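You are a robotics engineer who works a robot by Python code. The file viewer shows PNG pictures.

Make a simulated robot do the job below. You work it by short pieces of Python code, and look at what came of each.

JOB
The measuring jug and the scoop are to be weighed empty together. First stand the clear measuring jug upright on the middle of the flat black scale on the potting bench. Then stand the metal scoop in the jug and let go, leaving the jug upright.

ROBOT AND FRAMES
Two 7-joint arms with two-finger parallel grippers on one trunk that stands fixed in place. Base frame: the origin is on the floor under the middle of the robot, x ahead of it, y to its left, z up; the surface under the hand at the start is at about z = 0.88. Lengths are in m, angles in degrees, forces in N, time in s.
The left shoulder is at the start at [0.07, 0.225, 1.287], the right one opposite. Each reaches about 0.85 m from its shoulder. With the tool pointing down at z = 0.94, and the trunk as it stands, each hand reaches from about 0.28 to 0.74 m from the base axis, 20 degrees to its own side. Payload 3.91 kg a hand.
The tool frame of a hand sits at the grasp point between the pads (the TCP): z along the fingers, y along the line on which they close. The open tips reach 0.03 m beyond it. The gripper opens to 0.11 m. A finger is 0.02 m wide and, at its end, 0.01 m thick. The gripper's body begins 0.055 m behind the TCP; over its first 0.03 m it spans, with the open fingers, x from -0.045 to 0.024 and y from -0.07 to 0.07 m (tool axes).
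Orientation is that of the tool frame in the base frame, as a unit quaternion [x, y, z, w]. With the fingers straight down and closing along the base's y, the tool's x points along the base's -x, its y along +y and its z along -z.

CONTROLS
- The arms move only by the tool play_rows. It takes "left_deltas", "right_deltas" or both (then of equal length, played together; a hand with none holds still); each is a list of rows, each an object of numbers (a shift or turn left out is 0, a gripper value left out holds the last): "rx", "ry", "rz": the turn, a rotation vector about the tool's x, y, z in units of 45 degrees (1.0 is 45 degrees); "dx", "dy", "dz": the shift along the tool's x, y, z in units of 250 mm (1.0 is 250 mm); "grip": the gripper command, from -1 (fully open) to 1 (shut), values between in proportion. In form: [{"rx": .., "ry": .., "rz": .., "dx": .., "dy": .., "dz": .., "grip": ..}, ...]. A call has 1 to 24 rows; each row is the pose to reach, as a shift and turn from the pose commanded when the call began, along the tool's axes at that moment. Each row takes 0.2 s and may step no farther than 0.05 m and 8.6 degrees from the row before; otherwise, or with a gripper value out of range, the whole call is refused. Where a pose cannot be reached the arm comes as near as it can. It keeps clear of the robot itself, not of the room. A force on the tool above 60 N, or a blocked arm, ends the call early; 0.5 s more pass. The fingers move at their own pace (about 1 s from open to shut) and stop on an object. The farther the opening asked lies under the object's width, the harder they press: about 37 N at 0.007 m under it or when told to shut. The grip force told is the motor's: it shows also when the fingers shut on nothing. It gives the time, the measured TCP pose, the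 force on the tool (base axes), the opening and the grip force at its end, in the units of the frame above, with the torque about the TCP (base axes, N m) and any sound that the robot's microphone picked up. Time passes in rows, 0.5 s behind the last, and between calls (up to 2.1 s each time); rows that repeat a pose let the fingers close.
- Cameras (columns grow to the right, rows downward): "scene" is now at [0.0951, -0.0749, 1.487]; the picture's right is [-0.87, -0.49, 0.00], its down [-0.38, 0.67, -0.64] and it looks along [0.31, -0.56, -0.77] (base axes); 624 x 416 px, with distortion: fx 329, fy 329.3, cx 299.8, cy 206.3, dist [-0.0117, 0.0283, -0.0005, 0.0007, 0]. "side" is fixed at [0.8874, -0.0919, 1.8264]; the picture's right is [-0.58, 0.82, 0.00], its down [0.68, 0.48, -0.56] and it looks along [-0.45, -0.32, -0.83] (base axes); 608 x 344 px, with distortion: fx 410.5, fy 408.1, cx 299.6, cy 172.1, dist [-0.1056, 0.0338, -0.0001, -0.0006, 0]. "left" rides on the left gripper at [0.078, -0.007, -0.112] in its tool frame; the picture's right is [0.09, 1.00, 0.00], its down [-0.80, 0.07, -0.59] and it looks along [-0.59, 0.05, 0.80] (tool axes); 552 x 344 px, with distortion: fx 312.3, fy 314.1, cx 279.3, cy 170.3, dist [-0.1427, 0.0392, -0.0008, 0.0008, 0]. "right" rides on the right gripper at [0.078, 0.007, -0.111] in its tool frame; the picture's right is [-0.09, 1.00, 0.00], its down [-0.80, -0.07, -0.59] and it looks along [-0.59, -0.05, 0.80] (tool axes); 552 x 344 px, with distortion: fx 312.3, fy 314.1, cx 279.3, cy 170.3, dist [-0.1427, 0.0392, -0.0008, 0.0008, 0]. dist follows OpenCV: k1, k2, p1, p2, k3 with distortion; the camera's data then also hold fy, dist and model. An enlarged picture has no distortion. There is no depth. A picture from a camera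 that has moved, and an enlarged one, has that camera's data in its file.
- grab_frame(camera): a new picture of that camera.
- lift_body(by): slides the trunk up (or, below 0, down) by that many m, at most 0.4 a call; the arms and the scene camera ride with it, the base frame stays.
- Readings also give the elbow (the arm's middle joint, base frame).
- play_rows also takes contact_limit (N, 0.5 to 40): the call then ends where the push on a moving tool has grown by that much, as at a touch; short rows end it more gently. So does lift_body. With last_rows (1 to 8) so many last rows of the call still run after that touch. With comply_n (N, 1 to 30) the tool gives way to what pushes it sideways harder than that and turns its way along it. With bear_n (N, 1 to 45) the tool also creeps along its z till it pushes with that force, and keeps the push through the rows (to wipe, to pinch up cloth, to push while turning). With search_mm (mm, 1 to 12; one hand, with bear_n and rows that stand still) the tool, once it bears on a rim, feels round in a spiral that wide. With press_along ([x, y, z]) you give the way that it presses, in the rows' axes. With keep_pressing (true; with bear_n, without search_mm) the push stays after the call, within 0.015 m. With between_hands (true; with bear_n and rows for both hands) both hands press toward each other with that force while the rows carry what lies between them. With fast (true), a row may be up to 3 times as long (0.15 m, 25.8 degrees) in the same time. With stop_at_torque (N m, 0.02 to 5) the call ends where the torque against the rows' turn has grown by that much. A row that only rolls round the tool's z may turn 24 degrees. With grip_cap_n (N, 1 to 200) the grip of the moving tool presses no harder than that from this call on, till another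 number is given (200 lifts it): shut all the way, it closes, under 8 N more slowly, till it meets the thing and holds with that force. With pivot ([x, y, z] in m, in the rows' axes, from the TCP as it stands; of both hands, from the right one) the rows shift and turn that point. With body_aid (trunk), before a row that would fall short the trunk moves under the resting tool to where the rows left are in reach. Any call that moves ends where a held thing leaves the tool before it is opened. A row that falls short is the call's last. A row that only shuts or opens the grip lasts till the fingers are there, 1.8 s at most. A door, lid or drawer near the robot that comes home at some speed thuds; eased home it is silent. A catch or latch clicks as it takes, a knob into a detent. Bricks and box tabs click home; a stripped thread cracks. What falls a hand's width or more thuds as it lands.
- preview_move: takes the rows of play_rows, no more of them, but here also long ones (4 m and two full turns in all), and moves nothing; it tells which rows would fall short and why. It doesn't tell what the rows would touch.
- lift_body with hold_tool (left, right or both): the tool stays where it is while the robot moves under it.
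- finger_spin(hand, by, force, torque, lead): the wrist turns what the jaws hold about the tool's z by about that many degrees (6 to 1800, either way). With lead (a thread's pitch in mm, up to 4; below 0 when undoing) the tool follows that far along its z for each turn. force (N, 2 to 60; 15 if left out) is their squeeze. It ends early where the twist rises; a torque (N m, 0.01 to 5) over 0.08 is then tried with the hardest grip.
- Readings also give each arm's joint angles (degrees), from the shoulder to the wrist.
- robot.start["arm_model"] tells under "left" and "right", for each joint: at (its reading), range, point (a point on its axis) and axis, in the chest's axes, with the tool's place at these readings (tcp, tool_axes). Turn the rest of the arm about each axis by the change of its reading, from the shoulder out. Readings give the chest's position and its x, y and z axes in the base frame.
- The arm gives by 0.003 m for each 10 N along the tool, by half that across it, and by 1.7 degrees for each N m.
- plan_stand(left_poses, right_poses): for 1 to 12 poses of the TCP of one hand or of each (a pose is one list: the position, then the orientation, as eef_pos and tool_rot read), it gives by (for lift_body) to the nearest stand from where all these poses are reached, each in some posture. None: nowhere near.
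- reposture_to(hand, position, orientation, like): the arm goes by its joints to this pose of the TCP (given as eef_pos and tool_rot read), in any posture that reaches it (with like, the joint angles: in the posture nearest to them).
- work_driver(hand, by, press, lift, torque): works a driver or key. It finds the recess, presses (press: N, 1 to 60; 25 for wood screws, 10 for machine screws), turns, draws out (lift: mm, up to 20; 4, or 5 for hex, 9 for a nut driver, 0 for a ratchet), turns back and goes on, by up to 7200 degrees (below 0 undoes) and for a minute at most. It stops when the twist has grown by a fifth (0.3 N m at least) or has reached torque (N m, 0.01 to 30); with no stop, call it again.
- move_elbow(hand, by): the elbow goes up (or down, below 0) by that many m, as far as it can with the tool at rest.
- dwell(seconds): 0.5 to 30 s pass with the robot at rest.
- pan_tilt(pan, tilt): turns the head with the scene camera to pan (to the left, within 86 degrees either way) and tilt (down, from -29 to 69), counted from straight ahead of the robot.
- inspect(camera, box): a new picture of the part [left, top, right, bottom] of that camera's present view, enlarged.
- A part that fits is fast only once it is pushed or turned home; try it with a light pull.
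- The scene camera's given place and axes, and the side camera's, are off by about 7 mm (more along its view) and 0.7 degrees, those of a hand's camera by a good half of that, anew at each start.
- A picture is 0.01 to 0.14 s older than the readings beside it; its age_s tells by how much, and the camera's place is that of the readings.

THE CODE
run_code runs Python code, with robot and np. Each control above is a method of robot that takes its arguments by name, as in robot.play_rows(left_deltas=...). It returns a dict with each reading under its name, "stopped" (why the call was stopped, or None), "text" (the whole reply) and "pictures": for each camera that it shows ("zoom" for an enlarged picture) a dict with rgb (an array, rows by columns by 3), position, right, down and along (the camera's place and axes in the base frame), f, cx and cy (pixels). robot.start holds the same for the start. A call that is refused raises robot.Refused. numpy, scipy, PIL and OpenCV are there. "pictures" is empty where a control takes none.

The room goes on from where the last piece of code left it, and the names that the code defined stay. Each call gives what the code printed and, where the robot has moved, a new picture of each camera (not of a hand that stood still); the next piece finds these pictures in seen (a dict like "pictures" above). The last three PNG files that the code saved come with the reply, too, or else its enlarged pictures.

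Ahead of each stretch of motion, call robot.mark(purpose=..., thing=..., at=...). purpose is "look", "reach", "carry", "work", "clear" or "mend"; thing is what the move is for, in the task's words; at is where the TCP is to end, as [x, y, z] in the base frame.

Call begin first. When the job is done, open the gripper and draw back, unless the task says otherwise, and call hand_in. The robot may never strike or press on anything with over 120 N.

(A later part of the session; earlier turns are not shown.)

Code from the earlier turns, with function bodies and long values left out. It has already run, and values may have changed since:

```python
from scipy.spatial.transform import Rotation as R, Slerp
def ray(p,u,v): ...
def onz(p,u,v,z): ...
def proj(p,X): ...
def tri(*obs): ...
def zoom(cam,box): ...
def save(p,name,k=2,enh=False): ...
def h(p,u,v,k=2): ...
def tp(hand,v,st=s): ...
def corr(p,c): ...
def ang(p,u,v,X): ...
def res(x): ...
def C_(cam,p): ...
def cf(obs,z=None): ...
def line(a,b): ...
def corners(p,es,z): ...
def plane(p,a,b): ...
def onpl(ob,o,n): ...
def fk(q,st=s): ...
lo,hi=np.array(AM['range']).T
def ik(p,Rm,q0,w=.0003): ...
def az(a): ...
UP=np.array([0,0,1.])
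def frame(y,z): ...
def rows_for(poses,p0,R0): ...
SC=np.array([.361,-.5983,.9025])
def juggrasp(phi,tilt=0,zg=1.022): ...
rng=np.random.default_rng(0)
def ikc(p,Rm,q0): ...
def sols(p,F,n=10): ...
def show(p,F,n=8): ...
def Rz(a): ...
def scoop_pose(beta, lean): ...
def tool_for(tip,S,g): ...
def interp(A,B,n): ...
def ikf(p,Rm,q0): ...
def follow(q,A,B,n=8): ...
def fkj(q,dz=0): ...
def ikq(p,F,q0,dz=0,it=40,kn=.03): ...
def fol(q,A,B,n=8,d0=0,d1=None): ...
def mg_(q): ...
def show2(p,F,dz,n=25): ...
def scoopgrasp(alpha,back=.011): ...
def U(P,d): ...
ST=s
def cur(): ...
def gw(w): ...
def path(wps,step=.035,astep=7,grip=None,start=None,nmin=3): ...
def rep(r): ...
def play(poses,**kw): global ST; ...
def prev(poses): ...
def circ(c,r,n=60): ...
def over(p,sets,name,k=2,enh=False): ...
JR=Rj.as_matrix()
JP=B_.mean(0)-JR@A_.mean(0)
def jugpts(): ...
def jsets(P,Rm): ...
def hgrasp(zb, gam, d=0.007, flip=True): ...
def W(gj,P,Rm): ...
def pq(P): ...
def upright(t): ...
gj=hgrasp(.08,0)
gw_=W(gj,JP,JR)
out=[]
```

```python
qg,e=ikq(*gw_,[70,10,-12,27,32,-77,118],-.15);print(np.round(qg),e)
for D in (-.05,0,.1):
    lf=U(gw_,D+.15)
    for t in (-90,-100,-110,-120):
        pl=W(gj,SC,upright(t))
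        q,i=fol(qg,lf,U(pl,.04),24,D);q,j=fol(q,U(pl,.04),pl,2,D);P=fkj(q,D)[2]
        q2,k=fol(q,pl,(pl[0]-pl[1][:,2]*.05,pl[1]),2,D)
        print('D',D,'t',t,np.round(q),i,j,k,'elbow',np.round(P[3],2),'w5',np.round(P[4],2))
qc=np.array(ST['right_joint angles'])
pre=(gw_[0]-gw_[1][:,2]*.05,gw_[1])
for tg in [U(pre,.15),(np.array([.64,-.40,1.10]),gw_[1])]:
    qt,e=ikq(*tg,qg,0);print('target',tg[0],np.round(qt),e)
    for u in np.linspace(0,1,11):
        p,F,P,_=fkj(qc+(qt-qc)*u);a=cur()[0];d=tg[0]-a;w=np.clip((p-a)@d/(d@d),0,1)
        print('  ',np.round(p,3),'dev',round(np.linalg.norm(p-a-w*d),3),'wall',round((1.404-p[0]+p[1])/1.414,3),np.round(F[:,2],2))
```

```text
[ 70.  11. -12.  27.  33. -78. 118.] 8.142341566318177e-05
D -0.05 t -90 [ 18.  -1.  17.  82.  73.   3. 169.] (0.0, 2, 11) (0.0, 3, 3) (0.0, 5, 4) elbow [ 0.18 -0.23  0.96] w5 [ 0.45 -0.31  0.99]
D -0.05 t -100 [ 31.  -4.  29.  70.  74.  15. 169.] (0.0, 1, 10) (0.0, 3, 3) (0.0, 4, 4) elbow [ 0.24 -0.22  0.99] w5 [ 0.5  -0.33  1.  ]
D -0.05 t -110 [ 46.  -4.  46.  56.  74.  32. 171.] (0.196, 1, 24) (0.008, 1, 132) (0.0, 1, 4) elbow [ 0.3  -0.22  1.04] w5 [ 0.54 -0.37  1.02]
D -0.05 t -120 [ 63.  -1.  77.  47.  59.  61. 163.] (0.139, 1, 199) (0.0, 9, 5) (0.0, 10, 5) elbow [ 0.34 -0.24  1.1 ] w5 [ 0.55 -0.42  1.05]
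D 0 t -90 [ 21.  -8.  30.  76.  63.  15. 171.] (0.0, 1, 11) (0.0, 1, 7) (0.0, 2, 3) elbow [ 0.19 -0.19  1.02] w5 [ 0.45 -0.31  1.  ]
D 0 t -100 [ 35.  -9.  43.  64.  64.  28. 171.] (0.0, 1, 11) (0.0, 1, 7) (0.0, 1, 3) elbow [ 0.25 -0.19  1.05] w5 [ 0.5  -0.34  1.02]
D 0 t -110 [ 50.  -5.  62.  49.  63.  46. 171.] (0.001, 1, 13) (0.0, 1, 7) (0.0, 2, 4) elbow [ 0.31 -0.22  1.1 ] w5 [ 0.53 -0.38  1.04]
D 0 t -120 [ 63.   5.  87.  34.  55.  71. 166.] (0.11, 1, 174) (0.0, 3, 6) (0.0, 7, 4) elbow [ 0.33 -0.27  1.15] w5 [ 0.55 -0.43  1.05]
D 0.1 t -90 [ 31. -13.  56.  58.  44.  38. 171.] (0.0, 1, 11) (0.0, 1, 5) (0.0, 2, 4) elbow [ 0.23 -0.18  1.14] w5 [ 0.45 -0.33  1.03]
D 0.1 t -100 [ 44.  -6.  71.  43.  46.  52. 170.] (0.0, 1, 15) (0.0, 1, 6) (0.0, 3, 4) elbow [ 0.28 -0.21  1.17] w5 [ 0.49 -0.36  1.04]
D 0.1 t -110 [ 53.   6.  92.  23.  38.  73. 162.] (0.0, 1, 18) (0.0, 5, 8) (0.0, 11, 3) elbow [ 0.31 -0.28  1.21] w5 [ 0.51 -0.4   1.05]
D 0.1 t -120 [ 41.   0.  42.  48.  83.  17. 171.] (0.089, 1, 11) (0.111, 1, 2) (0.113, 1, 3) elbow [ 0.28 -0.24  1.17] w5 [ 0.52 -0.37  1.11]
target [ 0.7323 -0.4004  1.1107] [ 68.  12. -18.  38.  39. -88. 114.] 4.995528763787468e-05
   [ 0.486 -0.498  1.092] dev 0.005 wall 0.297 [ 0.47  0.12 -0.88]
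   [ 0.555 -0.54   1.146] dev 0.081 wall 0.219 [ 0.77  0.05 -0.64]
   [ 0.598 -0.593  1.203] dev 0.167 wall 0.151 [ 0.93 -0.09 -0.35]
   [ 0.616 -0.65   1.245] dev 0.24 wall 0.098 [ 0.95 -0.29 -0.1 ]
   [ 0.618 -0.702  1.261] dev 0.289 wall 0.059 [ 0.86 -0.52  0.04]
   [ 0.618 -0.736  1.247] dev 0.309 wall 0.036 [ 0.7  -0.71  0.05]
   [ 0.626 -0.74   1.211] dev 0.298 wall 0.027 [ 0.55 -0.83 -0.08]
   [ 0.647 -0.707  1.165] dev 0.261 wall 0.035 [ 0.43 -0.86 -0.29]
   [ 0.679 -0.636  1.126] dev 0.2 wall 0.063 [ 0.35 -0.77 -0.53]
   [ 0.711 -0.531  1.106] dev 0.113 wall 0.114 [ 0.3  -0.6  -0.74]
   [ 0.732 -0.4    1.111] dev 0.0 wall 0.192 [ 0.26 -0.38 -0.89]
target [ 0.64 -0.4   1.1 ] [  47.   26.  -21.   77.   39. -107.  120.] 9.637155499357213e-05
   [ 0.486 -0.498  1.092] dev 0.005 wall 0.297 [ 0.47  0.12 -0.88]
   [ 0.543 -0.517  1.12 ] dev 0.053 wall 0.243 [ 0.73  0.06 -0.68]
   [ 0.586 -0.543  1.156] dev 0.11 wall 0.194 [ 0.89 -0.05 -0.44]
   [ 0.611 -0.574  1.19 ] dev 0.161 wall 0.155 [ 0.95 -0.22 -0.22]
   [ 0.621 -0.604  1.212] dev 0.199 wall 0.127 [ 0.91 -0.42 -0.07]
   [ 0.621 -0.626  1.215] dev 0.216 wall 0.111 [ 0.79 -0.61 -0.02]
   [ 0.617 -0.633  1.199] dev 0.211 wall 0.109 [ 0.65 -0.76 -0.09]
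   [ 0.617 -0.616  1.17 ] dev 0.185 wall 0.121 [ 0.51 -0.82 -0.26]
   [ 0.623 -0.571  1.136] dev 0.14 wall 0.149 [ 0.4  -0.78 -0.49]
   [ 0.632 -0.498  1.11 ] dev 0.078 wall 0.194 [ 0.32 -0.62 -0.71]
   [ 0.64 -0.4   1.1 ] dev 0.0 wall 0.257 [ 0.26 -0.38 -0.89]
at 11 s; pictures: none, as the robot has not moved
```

```python
for fl in (1,0):
    gj_=hgrasp(.06,0,flip=fl);g_=W(gj_,JP,JR);pre=(g_[0]-g_[1][:,2]*.05,g_[1])
    ps=path([U(pre,.12)],astep=8)
    print('flip',fl,len(ps),prev(ps[-24:]))
    for t in (-40,-60,-80,-100):
        pl=W(hgrasp(.085,0,flip=fl),SC,upright(t))
        print('  t',t,robot.plan_stand(right_poses=[pq(pl)])['text'],prev([U(pre,.12),g_,U(g_,.12),U(pl,.05),pl]))
for zb in (.085,.09,.095,.1,.105):
    g_=W(hgrasp(zb,0,flip=0),JP,JR)
    print(zb,prev([U(g_,.24),U(g_,.18)]),ikq(*g_,[75,10,-12,27,32,-77,-62],-.18))
```

```text
flip 1 24 every row is in reach
  t -40 by: 0.0 right hand would fall short: row 4, 5 (row 4: the arm would meet the robot's body; short by 0.132 m and 117.0 degrees; another posture of the arm reaches the last pose; with body_aid the robot looks for a place from which the rows are in reach)
  t -60 by: 0.0 right hand would fall short: row 4, 5 (row 4: the arm would meet the robot's body; short by 0.144 m and 132.0 degrees; another posture of the arm reaches the last pose; with body_aid the robot looks for a place from which the rows are in reach)
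  t -80 by: 0.0 right hand would fall short: row 4, 5 (row 4: the arm would meet the robot's body; short by 0.144 m and 128.0 degrees; another posture of the arm reaches the last pose; with body_aid the robot looks for a place from which the rows are in reach)
  t -100 by: -0.1 right hand would fall short: row 4, 5 (row 4: the arm would meet the robot's body; short by 0.112 m and 93.0 degrees; another posture of the arm reaches the last pose; with body_aid the robot looks for a place from which the rows are in reach)
flip 0 9 every row is in reach
  t -40 by: 0.0 every row is in reach
  t -60 by: 0.0 every row is in reach
  t -80 by: 0.0 every row is in reach
  t -100 by: -0.1 right hand would fall short: row 4 (row 4: joint 6 at its end (1 is at the shoulder); short by 0.004 m and 1.0 degrees; another posture of the arm reaches the last pose; with body_aid the robot looks for a place from which the rows are in reach)
0.085 every row is in reach (array([ 74.0393,  10.5798, -13.0834,  24.8385,  32.4446, -79.5625,
       -62.0054]), np.float64(4.9630664299985914e-05))
0.09 right hand would fall short: row 1, 2 (row 1: joint 3 at its end (1 is at the shoulder); short by 0.033 m and 4.0 degrees; another posture of the arm reaches the last pose; with body_aid the robot looks for a place from which the rows are in reach) (array([ 75.9533,  10.035 , -13.007 ,  21.4152,  30.3448, -78.0854,
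       -59.9348]), np.float64(4.334186285657721e-05))
0.095 right hand would fall short: row 1, 2 (row 1: joint 3 at its end (1 is at the shoulder); short by 0.038 m and 4.0 degrees; another posture of the arm reaches the last pose; with body_aid the robot looks for a place from which the rows are in reach) (array([ 77.8392,   9.7192, -13.3059,  18.0759,  27.0056, -76.8069,
       -56.6352]), np.float64(8.993488750685705e-05))
0.1 every row is in reach (array([ 79.7587,   9.6336, -14.1085,  14.736 ,  22.1525, -75.6801,
       -51.8628]), np.float64(0.00019763717957437186))
0.105 every row is in reach (array([ 81.7671,   9.8546, -15.7   ,  11.3752,  14.9201, -74.6542,
       -44.8224]), np.float64(0.0004913840357140944))
at 11 s; pictures: scene, side
```

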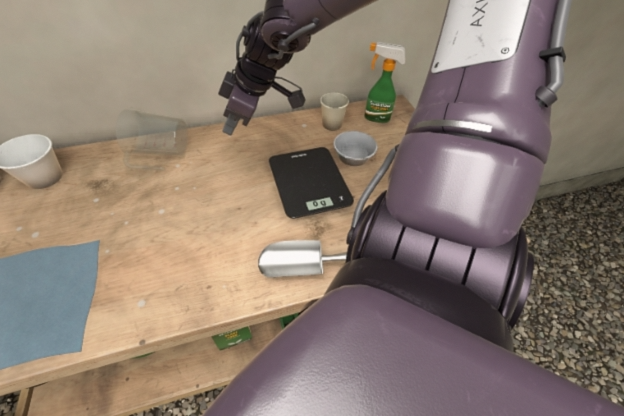

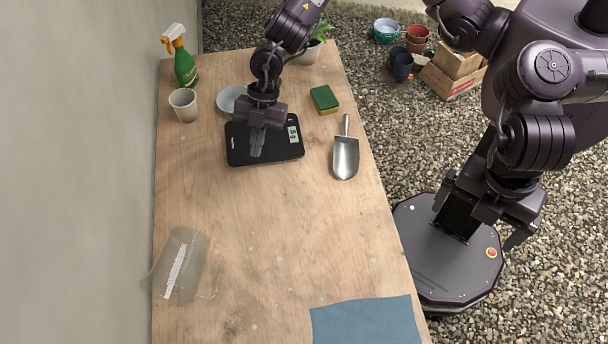

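```python
Y8=C_('scene',zoom('scene',[205,10,325,140]))
p,F=cur()
grid=np.array([[x_,.007,z_] for x_ in (0,.05,.09,.1,.11) for z_ in np.arange(-.2,.031,.01)])
over(Y8,[(grid@F.T+p,(0,255,0)),(np.array([[.078,.007,-.111]])@F.T+p,(255,0,0))],'a.png',3)
Y9=C_('scene',zoom('scene',[265,70,320,115]))
over(Y9,[(grid@F.T+p,(0,255,0)),(np.array([[.078,.007,-.111]])@F.T+p,(255,0,0))],'b.png',2)
print(F.T@(Y8['position']-p))
```

```text
[-0.038   0.5088 -0.4815]
at 11 s; pictures: a.png, b.png
```

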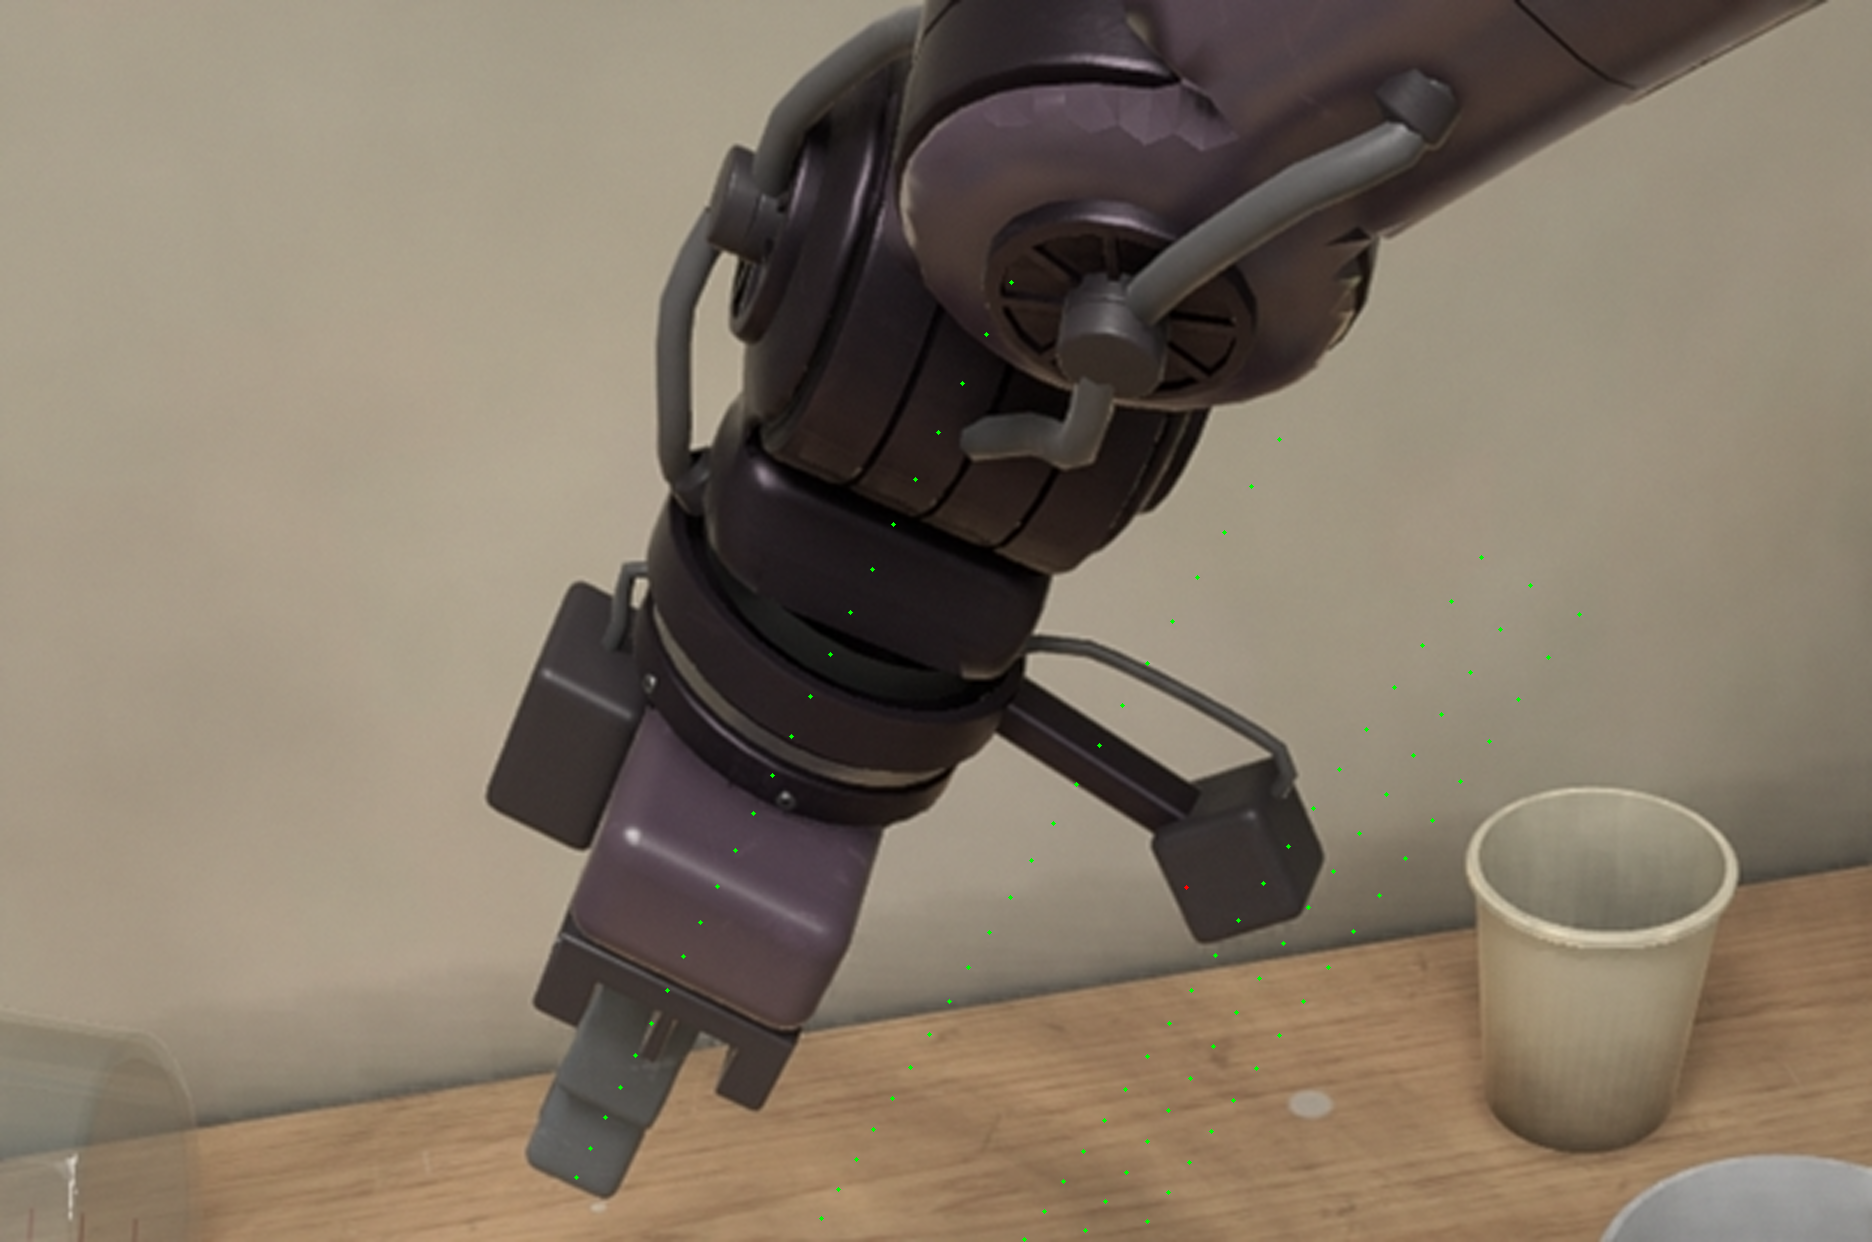

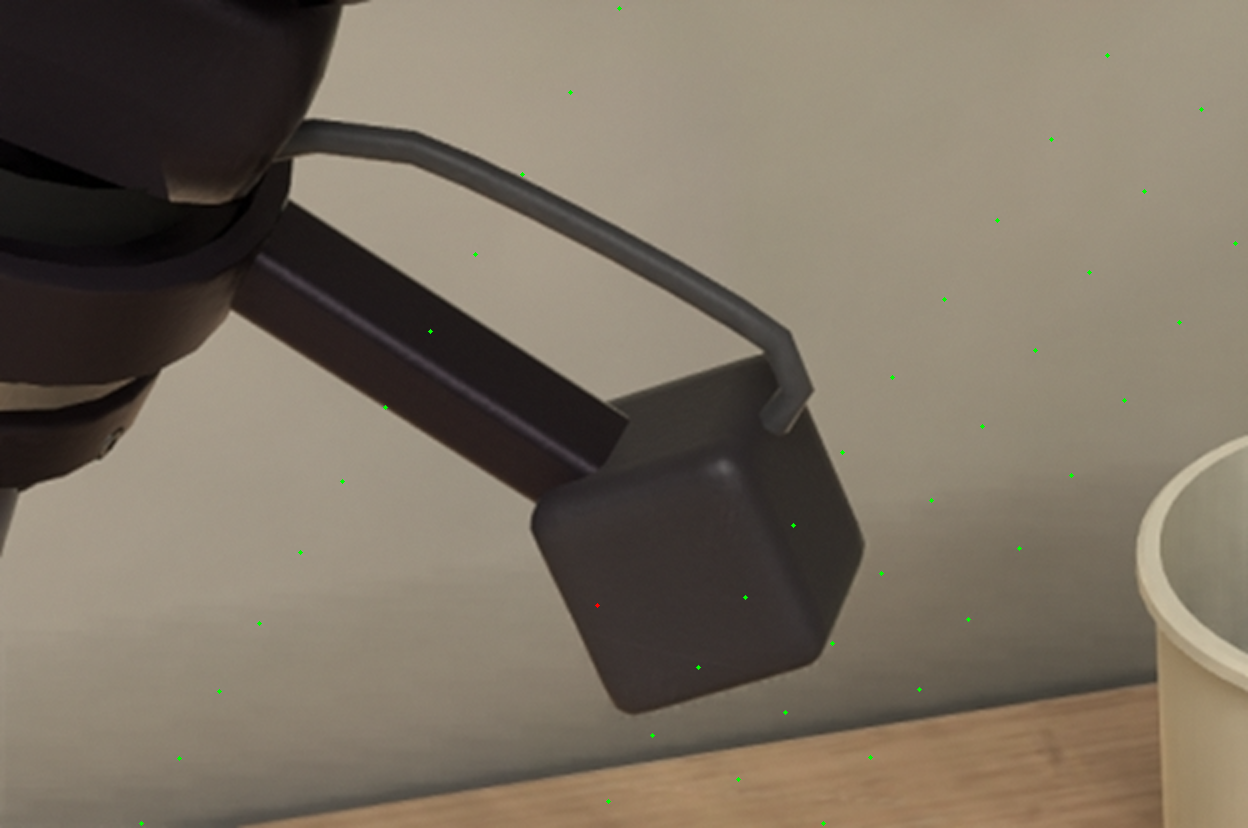

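```python
gj=hgrasp(.093,0,flip=0);gw_=W(gj,JP,JR);DD=-.18
qg,e=ikq(*gw_,[75,10,-12,27,32,-77,-62],DD);print(np.round(qg),e)
pre=(gw_[0]-gw_[1][:,2]*.04,gw_[1]);preH=U(pre,-DD)
res_=[]
for i in range(400):
    tp_=np.array([rng.uniform(.58,.72),rng.uniform(-.46,-.36),rng.uniform(1.07,1.16)])
    q0=qg+np.array([-15,10,0,40,0,-15,0])+rng.normal(size=7)*[10,10,20,10,40,5,35]
    qt,e=ikq(tp_,gw_[1],np.clip(q0,lo+2,hi-2),0,kn=.01)
    if e>.0005 or mg_(qt)<6: continue
    a=cur()[0];d=tp_-a;dev=0;wl=9;zm=9
    for u in np.linspace(0,1,15):
        p,F,P,_=fkj(qc+(qt-qc)*u);w=np.clip((p-a)@d/(d@d),0,1);dev=max(dev,np.linalg.norm(p-a-w*d));wl=min(wl,(1.404-p[0]+p[1])/1.414);zm=min(zm,p[2])
    res_.append((dev,wl,zm,tp_,qt))
for r_ in sorted(res_,key=lambda r:r[0]-r[1])[:10]: print(np.round(r_[:3],3),np.round(r_[3],3),np.round(r_[4]),fol(r_[4],(r_[3],gw_[1]),preH,6))
for D in (-.05,0,.1):
    for t in (-40,-55,-70):
        pl=W(gj,SC,upright(t));q,i=fol(qg,U(gw_,D-DD),U(pl,.04),24,D);q,j=fol(q,U(pl,.04),pl,2,D);P=fkj(q,D)[2]
        print('D',D,'t',t,np.round(q),i,j,'elbow',np.round(P[3],2),'w5',np.round(P[4],2),'cam',pl[0]+pl[1]@[.1,.007,-.12])
```

```text
[ 77.  10. -13.  19.  29. -77. -58.] 6.434895746272498e-05
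[0.131 0.178 1.073] [ 0.582 -0.394  1.073] [  31.   17.    6.   95.  -23. -109.  -17.] (array([ 72.42  ,  17.1656, -15.3569,  36.7756, -16.6427, -89.7738,
       -16.7058]), (0.0, 7, 15))
[0.145 0.157 1.084] [ 0.605 -0.399  1.084] [  36.   18.    4.   89.  -21. -108.  -18.] (array([ 72.2735,  17.0978, -15.3576,  36.9734, -15.6609, -89.8598,
       -17.5794]), (0.0, 9, 13))
[0.147 0.154 1.072] [ 0.61  -0.393  1.072] [  35.   19.    0.   88.  -15. -106.  -21.] (array([ 71.749 ,  16.8164, -15.4271,  37.6655, -11.676 , -90.1516,
       -21.1079]), (0.0, 10, 12))
[0.163 0.149 1.081] [ 0.593 -0.425  1.081] [  33.   24.   -1.   91.    5. -106.  -39.] (array([ 70.8834,  15.6242, -16.3178,  38.467 ,   2.7125, -90.4777,
       -33.7167]), (0.0, 10, 13))
[0.167 0.145 1.086] [ 0.612 -0.376  1.086] [  38.   25.  -13.   88.   17. -108.  -41.] (array([ 71.0125,  14.8702, -16.9115,  37.9004,   9.8948, -90.2495,
       -40.0132]), (0.0, 8, 12))
[0.167 0.145 1.084] [ 0.611 -0.386  1.084] [  37.   25.  -11.   88.   15. -108.  -40.] (array([ 70.964 ,  15.0115, -16.8093,  38.0455,   8.6444, -90.3086,
       -38.9139]), (0.0, 9, 12))
[0.166 0.139 1.087] [ 0.617 -0.408  1.087] [  37.   22.   -3.   86.   -1. -106.  -33.] (array([ 70.9788,  16.002 , -15.996 ,  38.4956,  -1.4239, -90.4895,
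       -30.1006]), (0.0, 11, 12))
[0.173 0.143 1.09 ] [ 0.6   -0.415  1.09 ] [  36.   26.   -7.   89.   15. -108.  -45.] (array([ 71.0075,  14.8813, -16.9035,  37.9137,   9.8008, -90.2546,
       -39.9307]), (0.0, 9, 13))
[0.163 0.131 1.092] [ 0.608 -0.456  1.114] [  40.   22.    8.   84.  -19. -107.  -26.] (array([ 71.8442,  16.8733, -15.405 ,  37.5423, -12.4684, -90.1008,
       -20.4085]), (0.0, 10, 12))
[0.167 0.135 1.092] [ 0.604 -0.442  1.121] [  39.   23.    3.   87.   -5. -109.  -35.] (array([ 71.0494,  16.1447, -15.8768,  38.4516,  -3.081 , -90.4718,
       -28.6518]), (0.0, 8, 12))
D -0.05 t -40 [-21. -14.  37. 124.   1.  -9.   1.] (0.0, 7, 17) (0.0, 8, 4) elbow [-0.02 -0.16  0.96] w5 [ 0.2  -0.34  0.98] cam [ 0.3165 -0.4289  0.8955]
D -0.05 t -55 [-15.  -5.  21. 118.  34. -10.  -6.] (0.0, 18, 16) (0.0, 18, 3) elbow [ 0.01 -0.21  0.94] w5 [ 0.27 -0.31  0.98] cam [ 0.3619 -0.4231  0.8955]
D -0.05 t -70 [ -4.  13.   3. 104.  69. -16.  -5.] (0.0, 12, 15) (0.0, 14, 3) elbow [ 0.07 -0.29  0.94] w5 [ 0.35 -0.3   0.98] cam [ 0.4072 -0.4293  0.8955]
D 0 t -40 [-22. -14.  36. 117.   2.  -1.   2.] (0.0, 7, 17) (0.0, 8, 3) elbow [-0.02 -0.16  1.01] w5 [ 0.2  -0.34  0.99] cam [ 0.3165 -0.4289  0.8955]
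D 0 t -55 [-15.  -7.  22. 110.  32.  -3.  -2.] (0.0, 16, 16) (0.0, 16, 3) elbow [ 0.01 -0.2   0.99] w5 [ 0.27 -0.31  0.99] cam [ 0.3619 -0.4231  0.8955]
D 0 t -70 [ -5.  10.   4.  96.  66. -10.   2.] (0.0, 16, 15) (0.0, 17, 3) elbow [ 0.07 -0.28  0.99] w5 [ 0.35 -0.3   0.98] cam [ 0.4072 -0.4293  0.8955]
D 0.1 t -40 [-18. -13.  37.  98.   1.  14.   1.] (0.0, 8, 17) (0.0, 9, 4) elbow [-0.01 -0.17  1.1 ] w5 [ 0.2  -0.34  1.01] cam [ 0.3165 -0.4289  0.8955]
D 0.1 t -55 [-11.  -9.  26.  92.  29.  12.   3.] (0.0, 13, 16) (0.0, 14, 4) elbow [ 0.03 -0.19  1.09] w5 [ 0.27 -0.31  1.01] cam [ 0.3619 -0.4231  0.8955]
D 0.1 t -70 [-1.  2. 12. 77. 59.  5. 12.] (0.0, 25, 15) (0.0, 25, 5) elbow [ 0.09 -0.24  1.09] w5 [ 0.35 -0.3   1.  ] cam [ 0.4072 -0.4293  0.8955]
at 11 s; pictures: none, as the robot has not moved
```

```python
def segd(X,a,b):
    d=b-a;w=np.clip((X-a)@d/(d@d),0,1);return np.linalg.norm(X-a-w*d)
def camcl(q):
    p,F,P,_=fkj(q);c=p+F@[.084,.007,-.119];return min(segd(c,P[3],P[4]),segd(c,P[4],P[5]))
print(camcl(qg),camcl(qc))
for r_ in sorted([r for r in res_ if camcl(r[4])>.068],key=lambda r:r[0]-r[1])[:10]: print(np.round(r_[:3],3),np.round(r_[3],3),np.round(r_[4]),round(camcl(r_[4]),3))
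print([round(camcl(r_[4]),3) for r_ in sorted(res_,key=lambda r:r[0]-r[1])[:10]])
res2=[]
for i in range(500):
    tp_=np.array([rng.uniform(.58,.70),rng.uniform(-.44,-.34),rng.uniform(1.08,1.16)]);gm=rng.uniform(10,35)
    F_=W(hgrasp(.093,gm,flip=0),JP,JR)[1]
    q0=qg+np.array([-35,10,10,60,-25,-5,25])+rng.normal(size=7)*[10,10,20,10,30,5,25]
    qt,e=ikq(tp_,F_,np.clip(q0,lo+2,hi-2),0,kn=.01)
    if e>.0005 or mg_(qt)<10 or camcl(qt)<.078: continue
    a=cur()[0];d=tp_-a;dev=0;wl=9;zm=9
    for u in np.linspace(0,1,15):
        p,F,P,_=fkj(qc+(qt-qc)*u);w=np.clip((p-a)@d/(d@d),0,1);dev=max(dev,np.linalg.norm(p-a-w*d));wl=min(wl,(1.404-p[0]+p[1])/1.414);zm=min(zm,p[2])
    res2.append((dev,wl,zm,tp_,qt,gm,F_))
res2.sort(key=lambda r:r[0]-r[1])
for r_ in res2[:12]: print(np.round(r_[:3],3),np.round(r_[3],3),np.round(r_[4]),round(r_[5]),round(camcl(r_[4]),3),np.round(fkj(r_[4])[2][3],2),fol(r_[4],(r_[3],r_[6]),preH,6))
```

```text
0.10503214759029382 0.11016774586866886
[0.173 0.143 1.09 ] [ 0.6   -0.415  1.09 ] [  36.   26.   -7.   89.   15. -108.  -45.] 0.07
[0.175 0.141 1.072] [ 0.59  -0.448  1.072] [  32.   26.   -1.   90.   13. -104.  -47.] 0.077
[0.174 0.135 1.076] [ 0.605 -0.437  1.076] [  35.   25.   -2.   87.    8. -104.  -41.] 0.072
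[0.181 0.131 1.084] [ 0.621 -0.404  1.084] [  39.   25.  -11.   84.   18. -106.  -45.] 0.072
[0.187 0.132 1.084] [ 0.596 -0.449  1.084] [  34.   28.   -5.   88.   21. -105.  -52.] 0.08
[0.181 0.126 1.075] [ 0.631 -0.399  1.075] [  40.   23.  -10.   82.   14. -104.  -41.] 0.072
[0.182 0.124 1.077] [ 0.645 -0.367  1.077] [  43.   22.  -16.   79.   17. -104.  -40.] 0.069
[0.182 0.124 1.092] [ 0.616 -0.443  1.112] [  41.   25.   -2.   84.    6. -106.  -42.] 0.071
[0.183 0.123 1.092] [ 0.615 -0.443  1.135] [  43.   26.   -3.   84.    7. -109.  -43.] 0.069
[0.187 0.125 1.092] [ 0.607 -0.448  1.126] [  41.   28.   -5.   85.   16. -109.  -50.] 0.075
[np.float64(0.049), np.float64(0.051), np.float64(0.055), np.float64(0.067), np.float64(0.065), np.float64(0.066), np.float64(0.063), np.float64(0.07), np.float64(0.058), np.float64(0.063)]
[0.121 0.237 1.091] [ 0.587 -0.346  1.148] [ 27.  -2.  19. 114.  -2. -94. -52.] 33 0.091 [ 0.22 -0.22  1.03] (array([ 70.893 ,  15.7815, -16.1822,  38.5272,   1.0769, -90.4985,
       -32.2875]), (0.0, 18, 21))
[0.101 0.215 1.092] [ 0.629 -0.359  1.104] [ 31.   3.  26. 100. -46. -85. -14.] 32 0.079 [ 0.24 -0.25  1.04] (array([ 73.7856,  17.6287, -15.6452,  34.8586, -23.7728, -88.9056,
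       -10.2897]), (0.0, 22, 18))
[0.108 0.22  1.089] [ 0.61  -0.343  1.09 ] [ 25.   6.  12. 105. -13. -91. -32.] 25 0.08 [ 0.21 -0.26  1.02] (array([ 71.3412,  16.517 , -15.592 ,  38.1671,  -7.6526, -90.3548,
       -24.6482]), (0.0, 20, 18))
[0.126 0.234 1.089] [ 0.581 -0.366  1.103] [ 23.  -2.  23. 112. -10. -90. -47.] 30 0.091 [ 0.2  -0.22  1.02] (array([ 71.03  ,  16.1401, -15.8782,  38.4805,  -2.982 , -90.4797,
       -28.7392]), (0.0, 19, 20))
[0.126 0.231 1.09 ] [ 0.587 -0.363  1.12 ] [ 25.  -3.  23. 112.  -9. -92. -48.] 31 0.09 [ 0.21 -0.22  1.02] (array([ 71.0161,  16.114 , -15.8998,  38.4902,  -2.6762, -90.4837,
       -29.0067]), (0.0, 19, 20))
[0.119 0.222 1.091] [ 0.608 -0.367  1.098] [ 27.  -3.  29. 106. -32. -86. -31.] 33 0.085 [ 0.22 -0.22  1.03] (array([ 72.1203,  17.0334, -15.3574,  37.1842, -14.6893, -89.9463,
       -18.4435]), (0.0, 21, 19))
[0.117 0.218 1.09 ] [ 0.616 -0.356  1.093] [ 25.   0.  21. 105. -18. -86. -37.] 31 0.088 [ 0.21 -0.23  1.02] (array([ 71.3293,  16.507 , -15.5983,  38.1812,  -7.5209, -90.3601,
       -24.764 ]), (0.0, 21, 18))
[0.127 0.225 1.091] [ 0.592 -0.36   1.126] [ 26.  -1.  19. 111.  -2. -92. -51.] 31 0.092 [ 0.22 -0.23  1.02] (array([ 70.8923,  15.771 , -16.1913,  38.5232,   1.1865, -90.4971,
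       -32.3832]), (0.0, 19, 20))
[0.122 0.219 1.091] [ 0.586 -0.36   1.116] [ 25.   8.  11. 109.   1. -97. -44.] 23 0.082 [ 0.21 -0.27  1.03] (array([ 70.9045,  15.8179, -16.1515,  38.5261,   0.6716, -90.4988,
       -31.9329]), (0.0, 16, 19))
[0.12  0.216 1.092] [ 0.606 -0.348  1.123] [ 27.   5.  12. 107.  -1. -94. -44.] 27 0.085 [ 0.22 -0.26  1.03] (array([ 70.9144,  15.852 , -16.1223,  38.5267,   0.2947, -90.4992,
       -31.6035]), (0.0, 18, 18))
[0.094 0.19  1.084] [ 0.654 -0.399  1.084] [ 32.  17.  21.  88. -59. -70.   5.] 34 0.096 [ 0.24 -0.32  1.06] (array([ 76.3218,  18.1276, -17.031 ,  31.1702, -32.5899, -87.0285,
        -2.1083]), (0.0, 26, 16))
[0.146 0.234 1.083] [ 0.58  -0.37   1.083] [ 22. -10.  31. 112. -17. -85. -50.] 35 0.097 [ 0.2  -0.19  1.02] (array([ 71.0733,  16.2136, -15.8178,  38.4469,  -3.8527, -90.4658,
       -27.9777]), (0.0, 21, 21))
at 11 s; pictures: none, as the robot has not moved
```

```python
tg=(np.array([.63,-.385,1.10]),W(hgrasp(.093,27,flip=0),JP,JR)[1])
qt,e=ikq(*tg,[32,8,12,98,-10,-90,-35],0,kn=.01);print(np.round(qt),e,camcl(qt),min((1.404-fkj(qc+(qt-qc)*u)[0]@[1,-1,0])/1.414 for u in np.linspace(0,1,15)))
robot.mark(purpose='mend',thing='clear measuring jug',at=gw_[0].tolist())
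ST=robot.reposture_to(hand='right',position=pq(tg)[:3],orientation=pq(tg)[3:],like=[float(v) for v in qt]);rep(ST)
print(prev(path([preH],grip=gw(.026))+[U(gw_,-DD)]))
```

```text
[ 30.   5.  20.  99. -13. -88. -40.] 3.9106849441099106e-05 0.08807570835586696 0.18500994556842335
stopped: None t 14.5
  eef_pos [0.6288, -0.3847, 1.0995]
  tool_rot [-0.255, 0.903, -0.163, 0.306]
  ft_force [0.0, 0.3, 0.2]
  wrist_torque [0.0, 0.04, 0.01]
  width 0.0
  gripper_force 0.1
  joint angles [55.2, 59.1, -37.8, 92.5, -73.0, -38.5, 68.2]
  elbow [0.2145, -0.4749, 1.2074]
  trunk [-0.781, 0.159]
every row is in reach
at 15 s; pictures: scene, right, side
```

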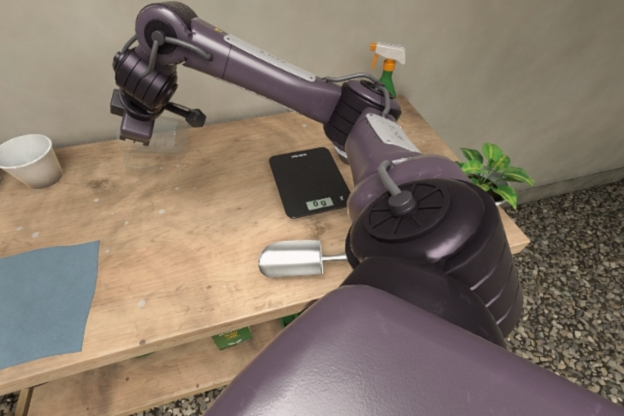

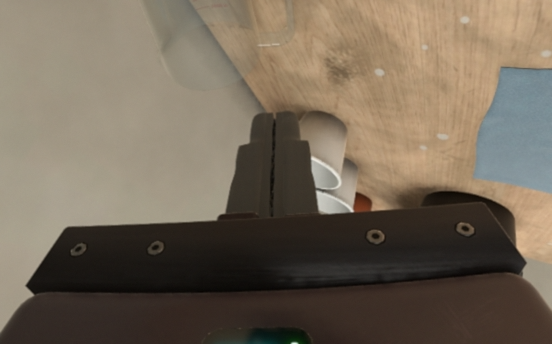

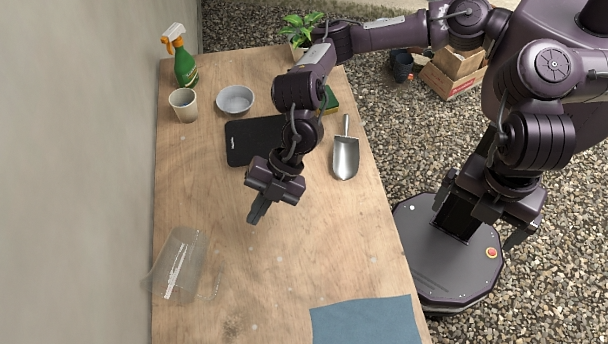

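```python
ps=path([preH],grip=gw(.026),step=.025,astep=4.5)
pl=W(gj,SC,upright(-62))
t=prev(ps+[U(gw_,-DD),U(pl,.05),pl]);print(len(ps),t)
if t.startswith('every'):
    play(ps,grip_cap_n=200);print(preH[0]);print(prev(path([U(gw_,-DD)],step=.012)+[U(pl,.05),pl]))
```

```text
8 right hand would fall short: row 10, 11 (row 10: joint 5 at its end (1 is at the shoulder); short by 0.066 m and 19.0 degrees; another posture of the arm reaches the last pose; with body_aid the robot looks for a place from which the rows are in reach)
at 15 s; pictures: scene, side
```

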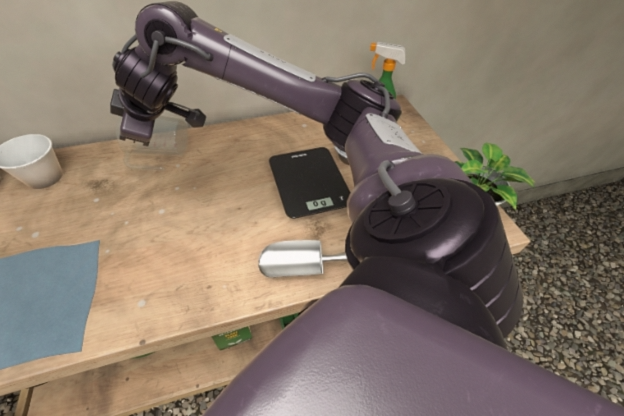

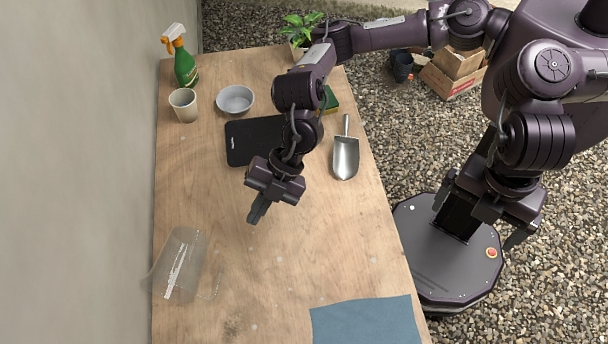

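```python
for t in (-25,-35,-45,-55,-70,-85):
    pl=W(gj,SC,upright(t))
    print(t,prev(ps+[U(gw_,-DD),U(pl,.05),pl])[:170])
    via=(np.array([.62,-.42,1.12]),W(hgrasp(.093,0,flip=0),JP,R.from_rotvec(az(40)*np.radians(25)).as_matrix()@JR)[1])
    print('    via',prev(ps+[U(gw_,-DD),via,U(pl,.05),pl])[:170])
q=np.array(ST['right_joint angles']);A=cur()
for k in range(12):
    q,e=ikq(*A,q+np.array([0,-8,8,0,0,0,-12]),0,kn=.0);print(np.round(q),round(e,4),np.round(fkj(q)[2][3],2),round(camcl(q),3))
```

```text
-25 every row is in reach
    via right hand would fall short: row 10, 11, 12 (row 10: joint 4, 5 at its end (1 is at the shoulder); short by 0.036 m and 6.0 degrees; another posture of the arm reaches th
-35 right hand would fall short: row 10 (row 10: joint 5 at its end (1 is at the shoulder); short by 0.021 m and 5.0 degrees; another posture of the arm reaches the last pose
    via right hand would fall short: row 10, 11, 12 (row 10: joint 4, 5 at its end (1 is at the shoulder); short by 0.036 m and 6.0 degrees; another posture of the arm reaches th
-45 every row is in reach
    via right hand would fall short: row 10, 11, 12 (row 10: joint 4, 5 at its end (1 is at the shoulder); short by 0.036 m and 6.0 degrees; another posture of the arm reaches th
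-55 every row is in reach
    via right hand would fall short: row 10, 11, 12 (row 10: joint 4, 5 at its end (1 is at the shoulder); short by 0.036 m and 6.0 degrees; another posture of the arm reaches th
-70 every row is in reach
    via right hand would fall short: row 10, 11, 12 (row 10: joint 4, 5 at its end (1 is at the shoulder); short by 0.036 m and 6.0 degrees; another posture of the arm reaches th
-85 every row is in reach
    via right hand would fall short: row 10, 11, 12 (row 10: joint 4, 5 at its end (1 is at the shoulder); short by 0.036 m and 6.0 degrees; another posture of the arm reaches th
[ 51.  55. -30.  90. -75. -42.  64.] 0.0001 [ 0.22 -0.47  1.19] 0.11
[ 46.  51. -21.  90. -77. -46.  61.] 0.0001 [ 0.22 -0.45  1.17] 0.11
[ 43.  46. -13.  89. -80. -52.  57.] 0.0001 [ 0.23 -0.44  1.15] 0.11
[ 41.  41.  -6.  88. -83. -57.  54.] 0.0 [ 0.23 -0.42  1.13] 0.11
[ 41.  41.  -6.  88. -83. -57.  53.] 0.0001 [ 0.23 -0.42  1.13] 0.11
[ 41.  41.  -6.  88. -83. -57.  53.] 0.0001 [ 0.23 -0.42  1.13] 0.11
[ 41.  41.  -6.  88. -83. -57.  53.] 0.0001 [ 0.23 -0.42  1.13] 0.11
[ 41.  41.  -6.  88. -83. -57.  53.] 0.0001 [ 0.23 -0.42  1.13] 0.11
[ 41.  41.  -6.  88. -83. -57.  53.] 0.0001 [ 0.23 -0.42  1.13] 0.11
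[ 41.  41.  -6.  88. -83. -57.  53.] 0.0001 [ 0.23 -0.42  1.13] 0.11
[ 41.  41.  -6.  88. -83. -57.  53.] 0.0001 [ 0.23 -0.42  1.13] 0.11
[ 41.  41.  -6.  88. -83. -57.  53.] 0.0001 [ 0.23 -0.42  1.13] 0.11
at 15 s; pictures: scene, side
```

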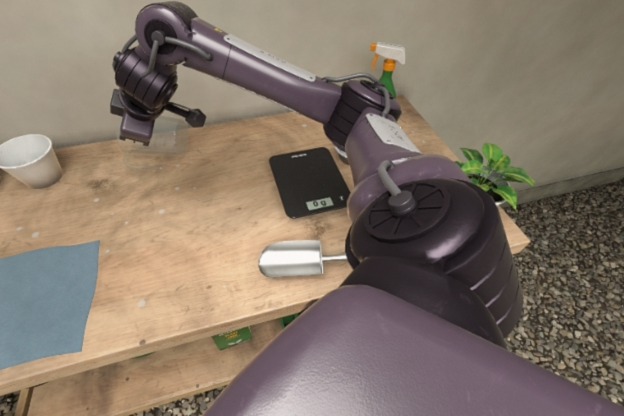

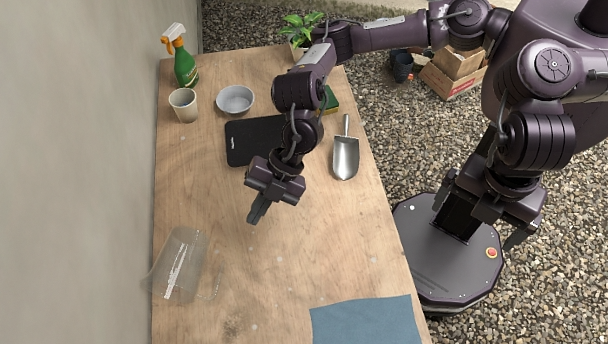

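```python
ps=path([preH],grip=gw(.026),step=.02,astep=3.5)
t=prev(ps);print(len(ps),t)
if t.startswith('every'):
    play(ps,grip_cap_n=200);print(preH[0],R.from_matrix(preH[1]).as_quat())
    dn=path([U(gw_,-DD)],step=.012);print(prev(dn))
    for t in (-45,-55,-62,-70,-80):
        pl=W(gj,SC,upright(t));print(t,prev(dn+[U(pl,.05),pl])[:170])
```

```text
10 every row is in reach
stopped: None t 17.8
  eef_pos [0.7469, -0.3996, 1.1334]
  tool_rot [-0.21, 0.949, -0.219, 0.085]
  ft_force [-0.7, 0.0, -0.4]
  wrist_torque [0.03, 0.04, 0.0]
  width 0.0262
  gripper_force 0.1
  joint angles [92.9, 15.5, -38.3, 6.0, -56.1, -67.7, 22.1]
  elbow [0.3637, -0.2915, 1.3159]
  trunk [-0.781, 0.159]
[ 0.7465 -0.3985  1.1327] [-0.2104  0.9489 -0.2187  0.0864]
every row is in reach
-45 every row is in reach
-55 every row is in reach
-62 every row is in reach
-70 every row is in reach
-80 every row is in reach
at 18 s; pictures: scene, right, side
```

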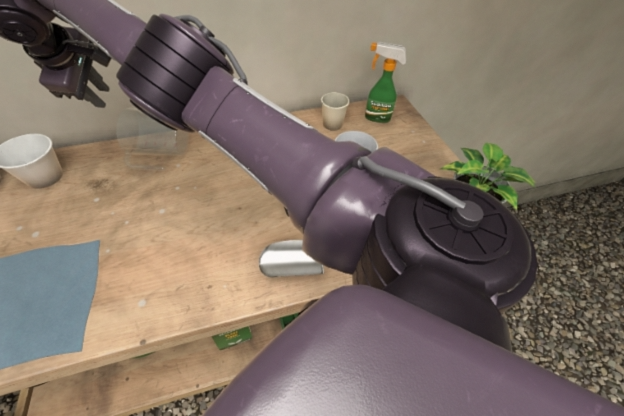

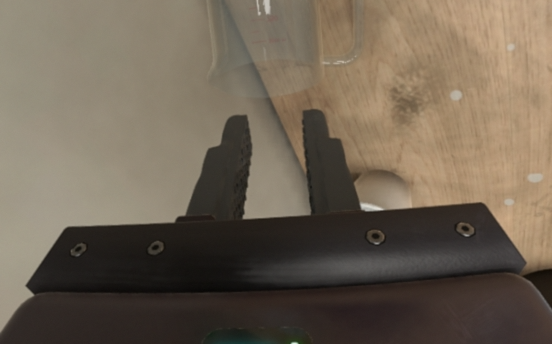

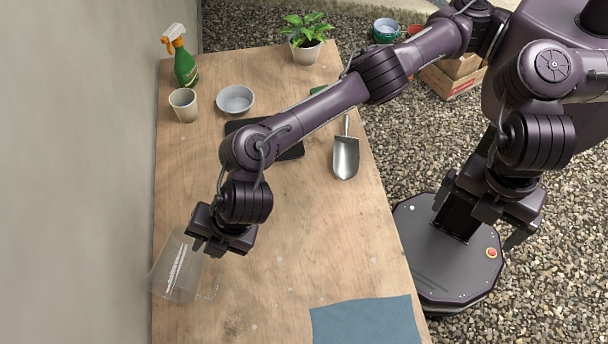

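```python
ST=robot.lift_body(by=DD);rep(ST);print(pre[0],ST['left_eef_pos'])
def jugpts():
    bar=np.array([[.0942+dx,dy,z_] for z_ in np.arange(.033,.12,.01) for dx,dy in [(0,.009),(-.004,0),(.004,0)]])
    return [circ(UP*.144,.0586,40),circ(UP*0,.05,40),bar]
Y10=C_('right',zoom('right',[190,0,370,150]));over(Y10,jsets(JP,JR),'a.png',2,True)
```

```text
stopped: None t 20.5
  eef_pos [0.7467, -0.3997, 0.9538]
  tool_rot [-0.21, 0.949, -0.219, 0.085]
  ft_force [0.9, -0.4, 0.2]
  wrist_torque [0.0, 0.04, 0.03]
  width 0.0262
  gripper_force 0.0
  joint angles [92.2, 16.0, -37.3, 7.4, -56.1, -68.8, 22.0]
  elbow [0.3617, -0.2952, 1.1375]
  trunk [-0.601, 0.339]
[ 0.7465 -0.3985  0.9527] [0.5119, -0.0306, 1.1021]
at 21 s; pictures: scene, right, left, side, a.png
```

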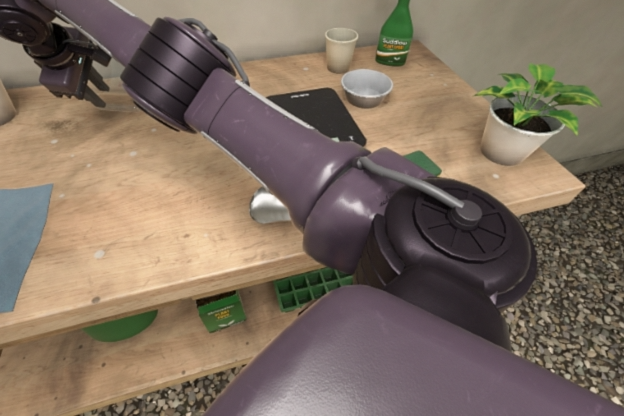

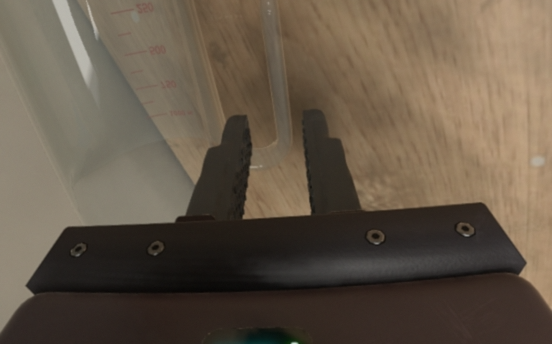

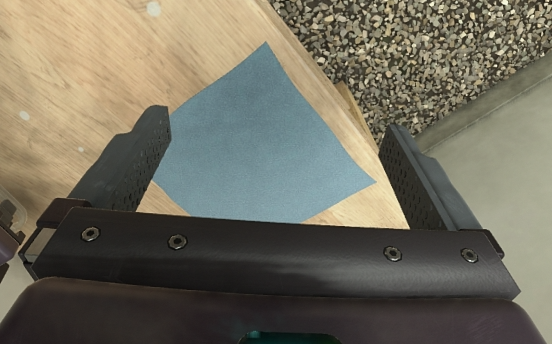

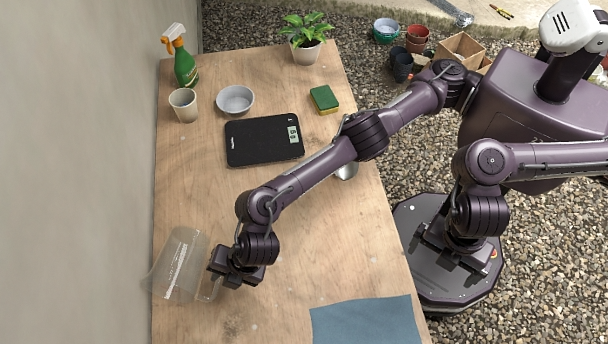

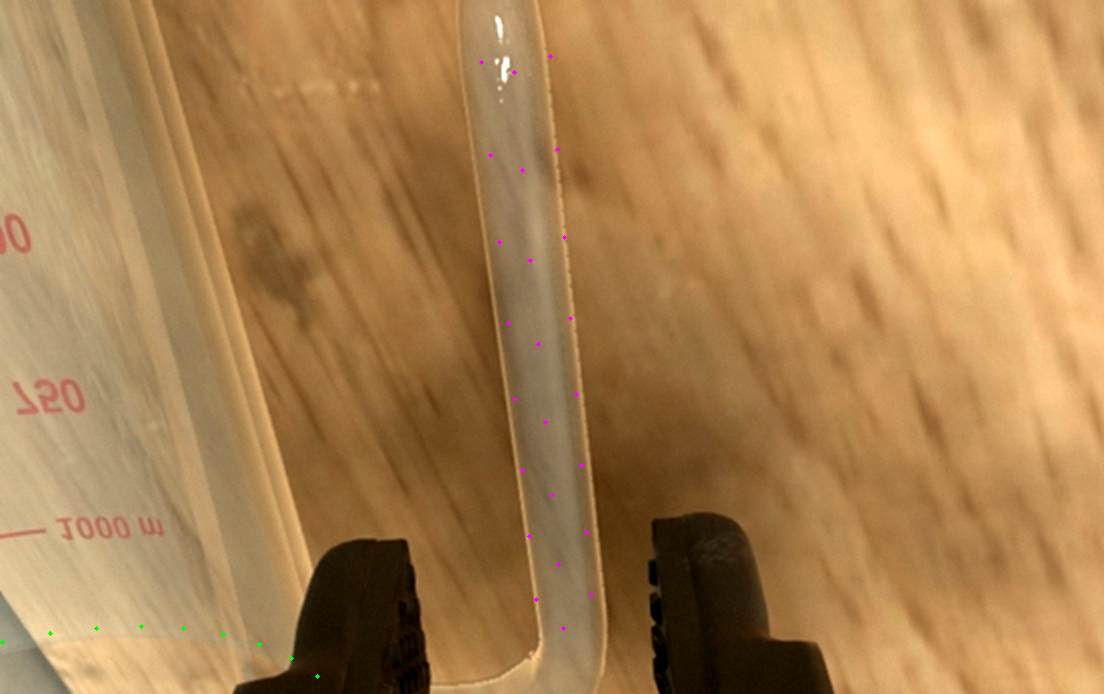

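```python
gj=hgrasp(.093,0,d=.007,flip=0);gj=(gj[0]+[.0003,0,0],gj[1]);gw_=W(gj,JP,JR)
ps=[(p,F,gw(.019)) for p,F in interp(cur(),gw_,8)]
t=prev(ps);print(t)
if t.startswith('every'):
    play(ps,contact_limit=5);print(gw_[0],'in jug frame',JR.T@(cur()[0]-JP))
    Y10=C_('right',zoom('right',[170,20,390,220]));over(Y10,jsets(JP,JR),'a.png',2,True)
    save(zoom('left',[0,160,70,250]),'b.png',2,True)
    save(zoom('side',[175,235,260,315]),'c.png',2,True)
```

```text
every row is in reach
stopped: stopped in row 8 (right hand): the force on the tool changed by as much as was asked; the commanded pose now lies on the row's line, as far along as the tool got t 23.0
  eef_pos [0.7568, -0.4132, 0.9168]
  tool_rot [-0.21, 0.949, -0.22, 0.085]
  ft_force [-0.5, -1.0, 1.3]
  wrist_torque [-0.03, 0.0, 0.02]
  width 0.019
  gripper_force 0.0
  joint angles [82.4, 18.1, -26.8, 16.8, -38.6, -75.0, 5.3]
  elbow [0.3581, -0.31, 1.0855]
  trunk [-0.601, 0.339]
[ 0.7566 -0.4134  0.917 ] in jug frame [0.0947 0.0228 0.0932]
at 23 s; pictures: scene, right, side, a.png, b.png, c.png
```

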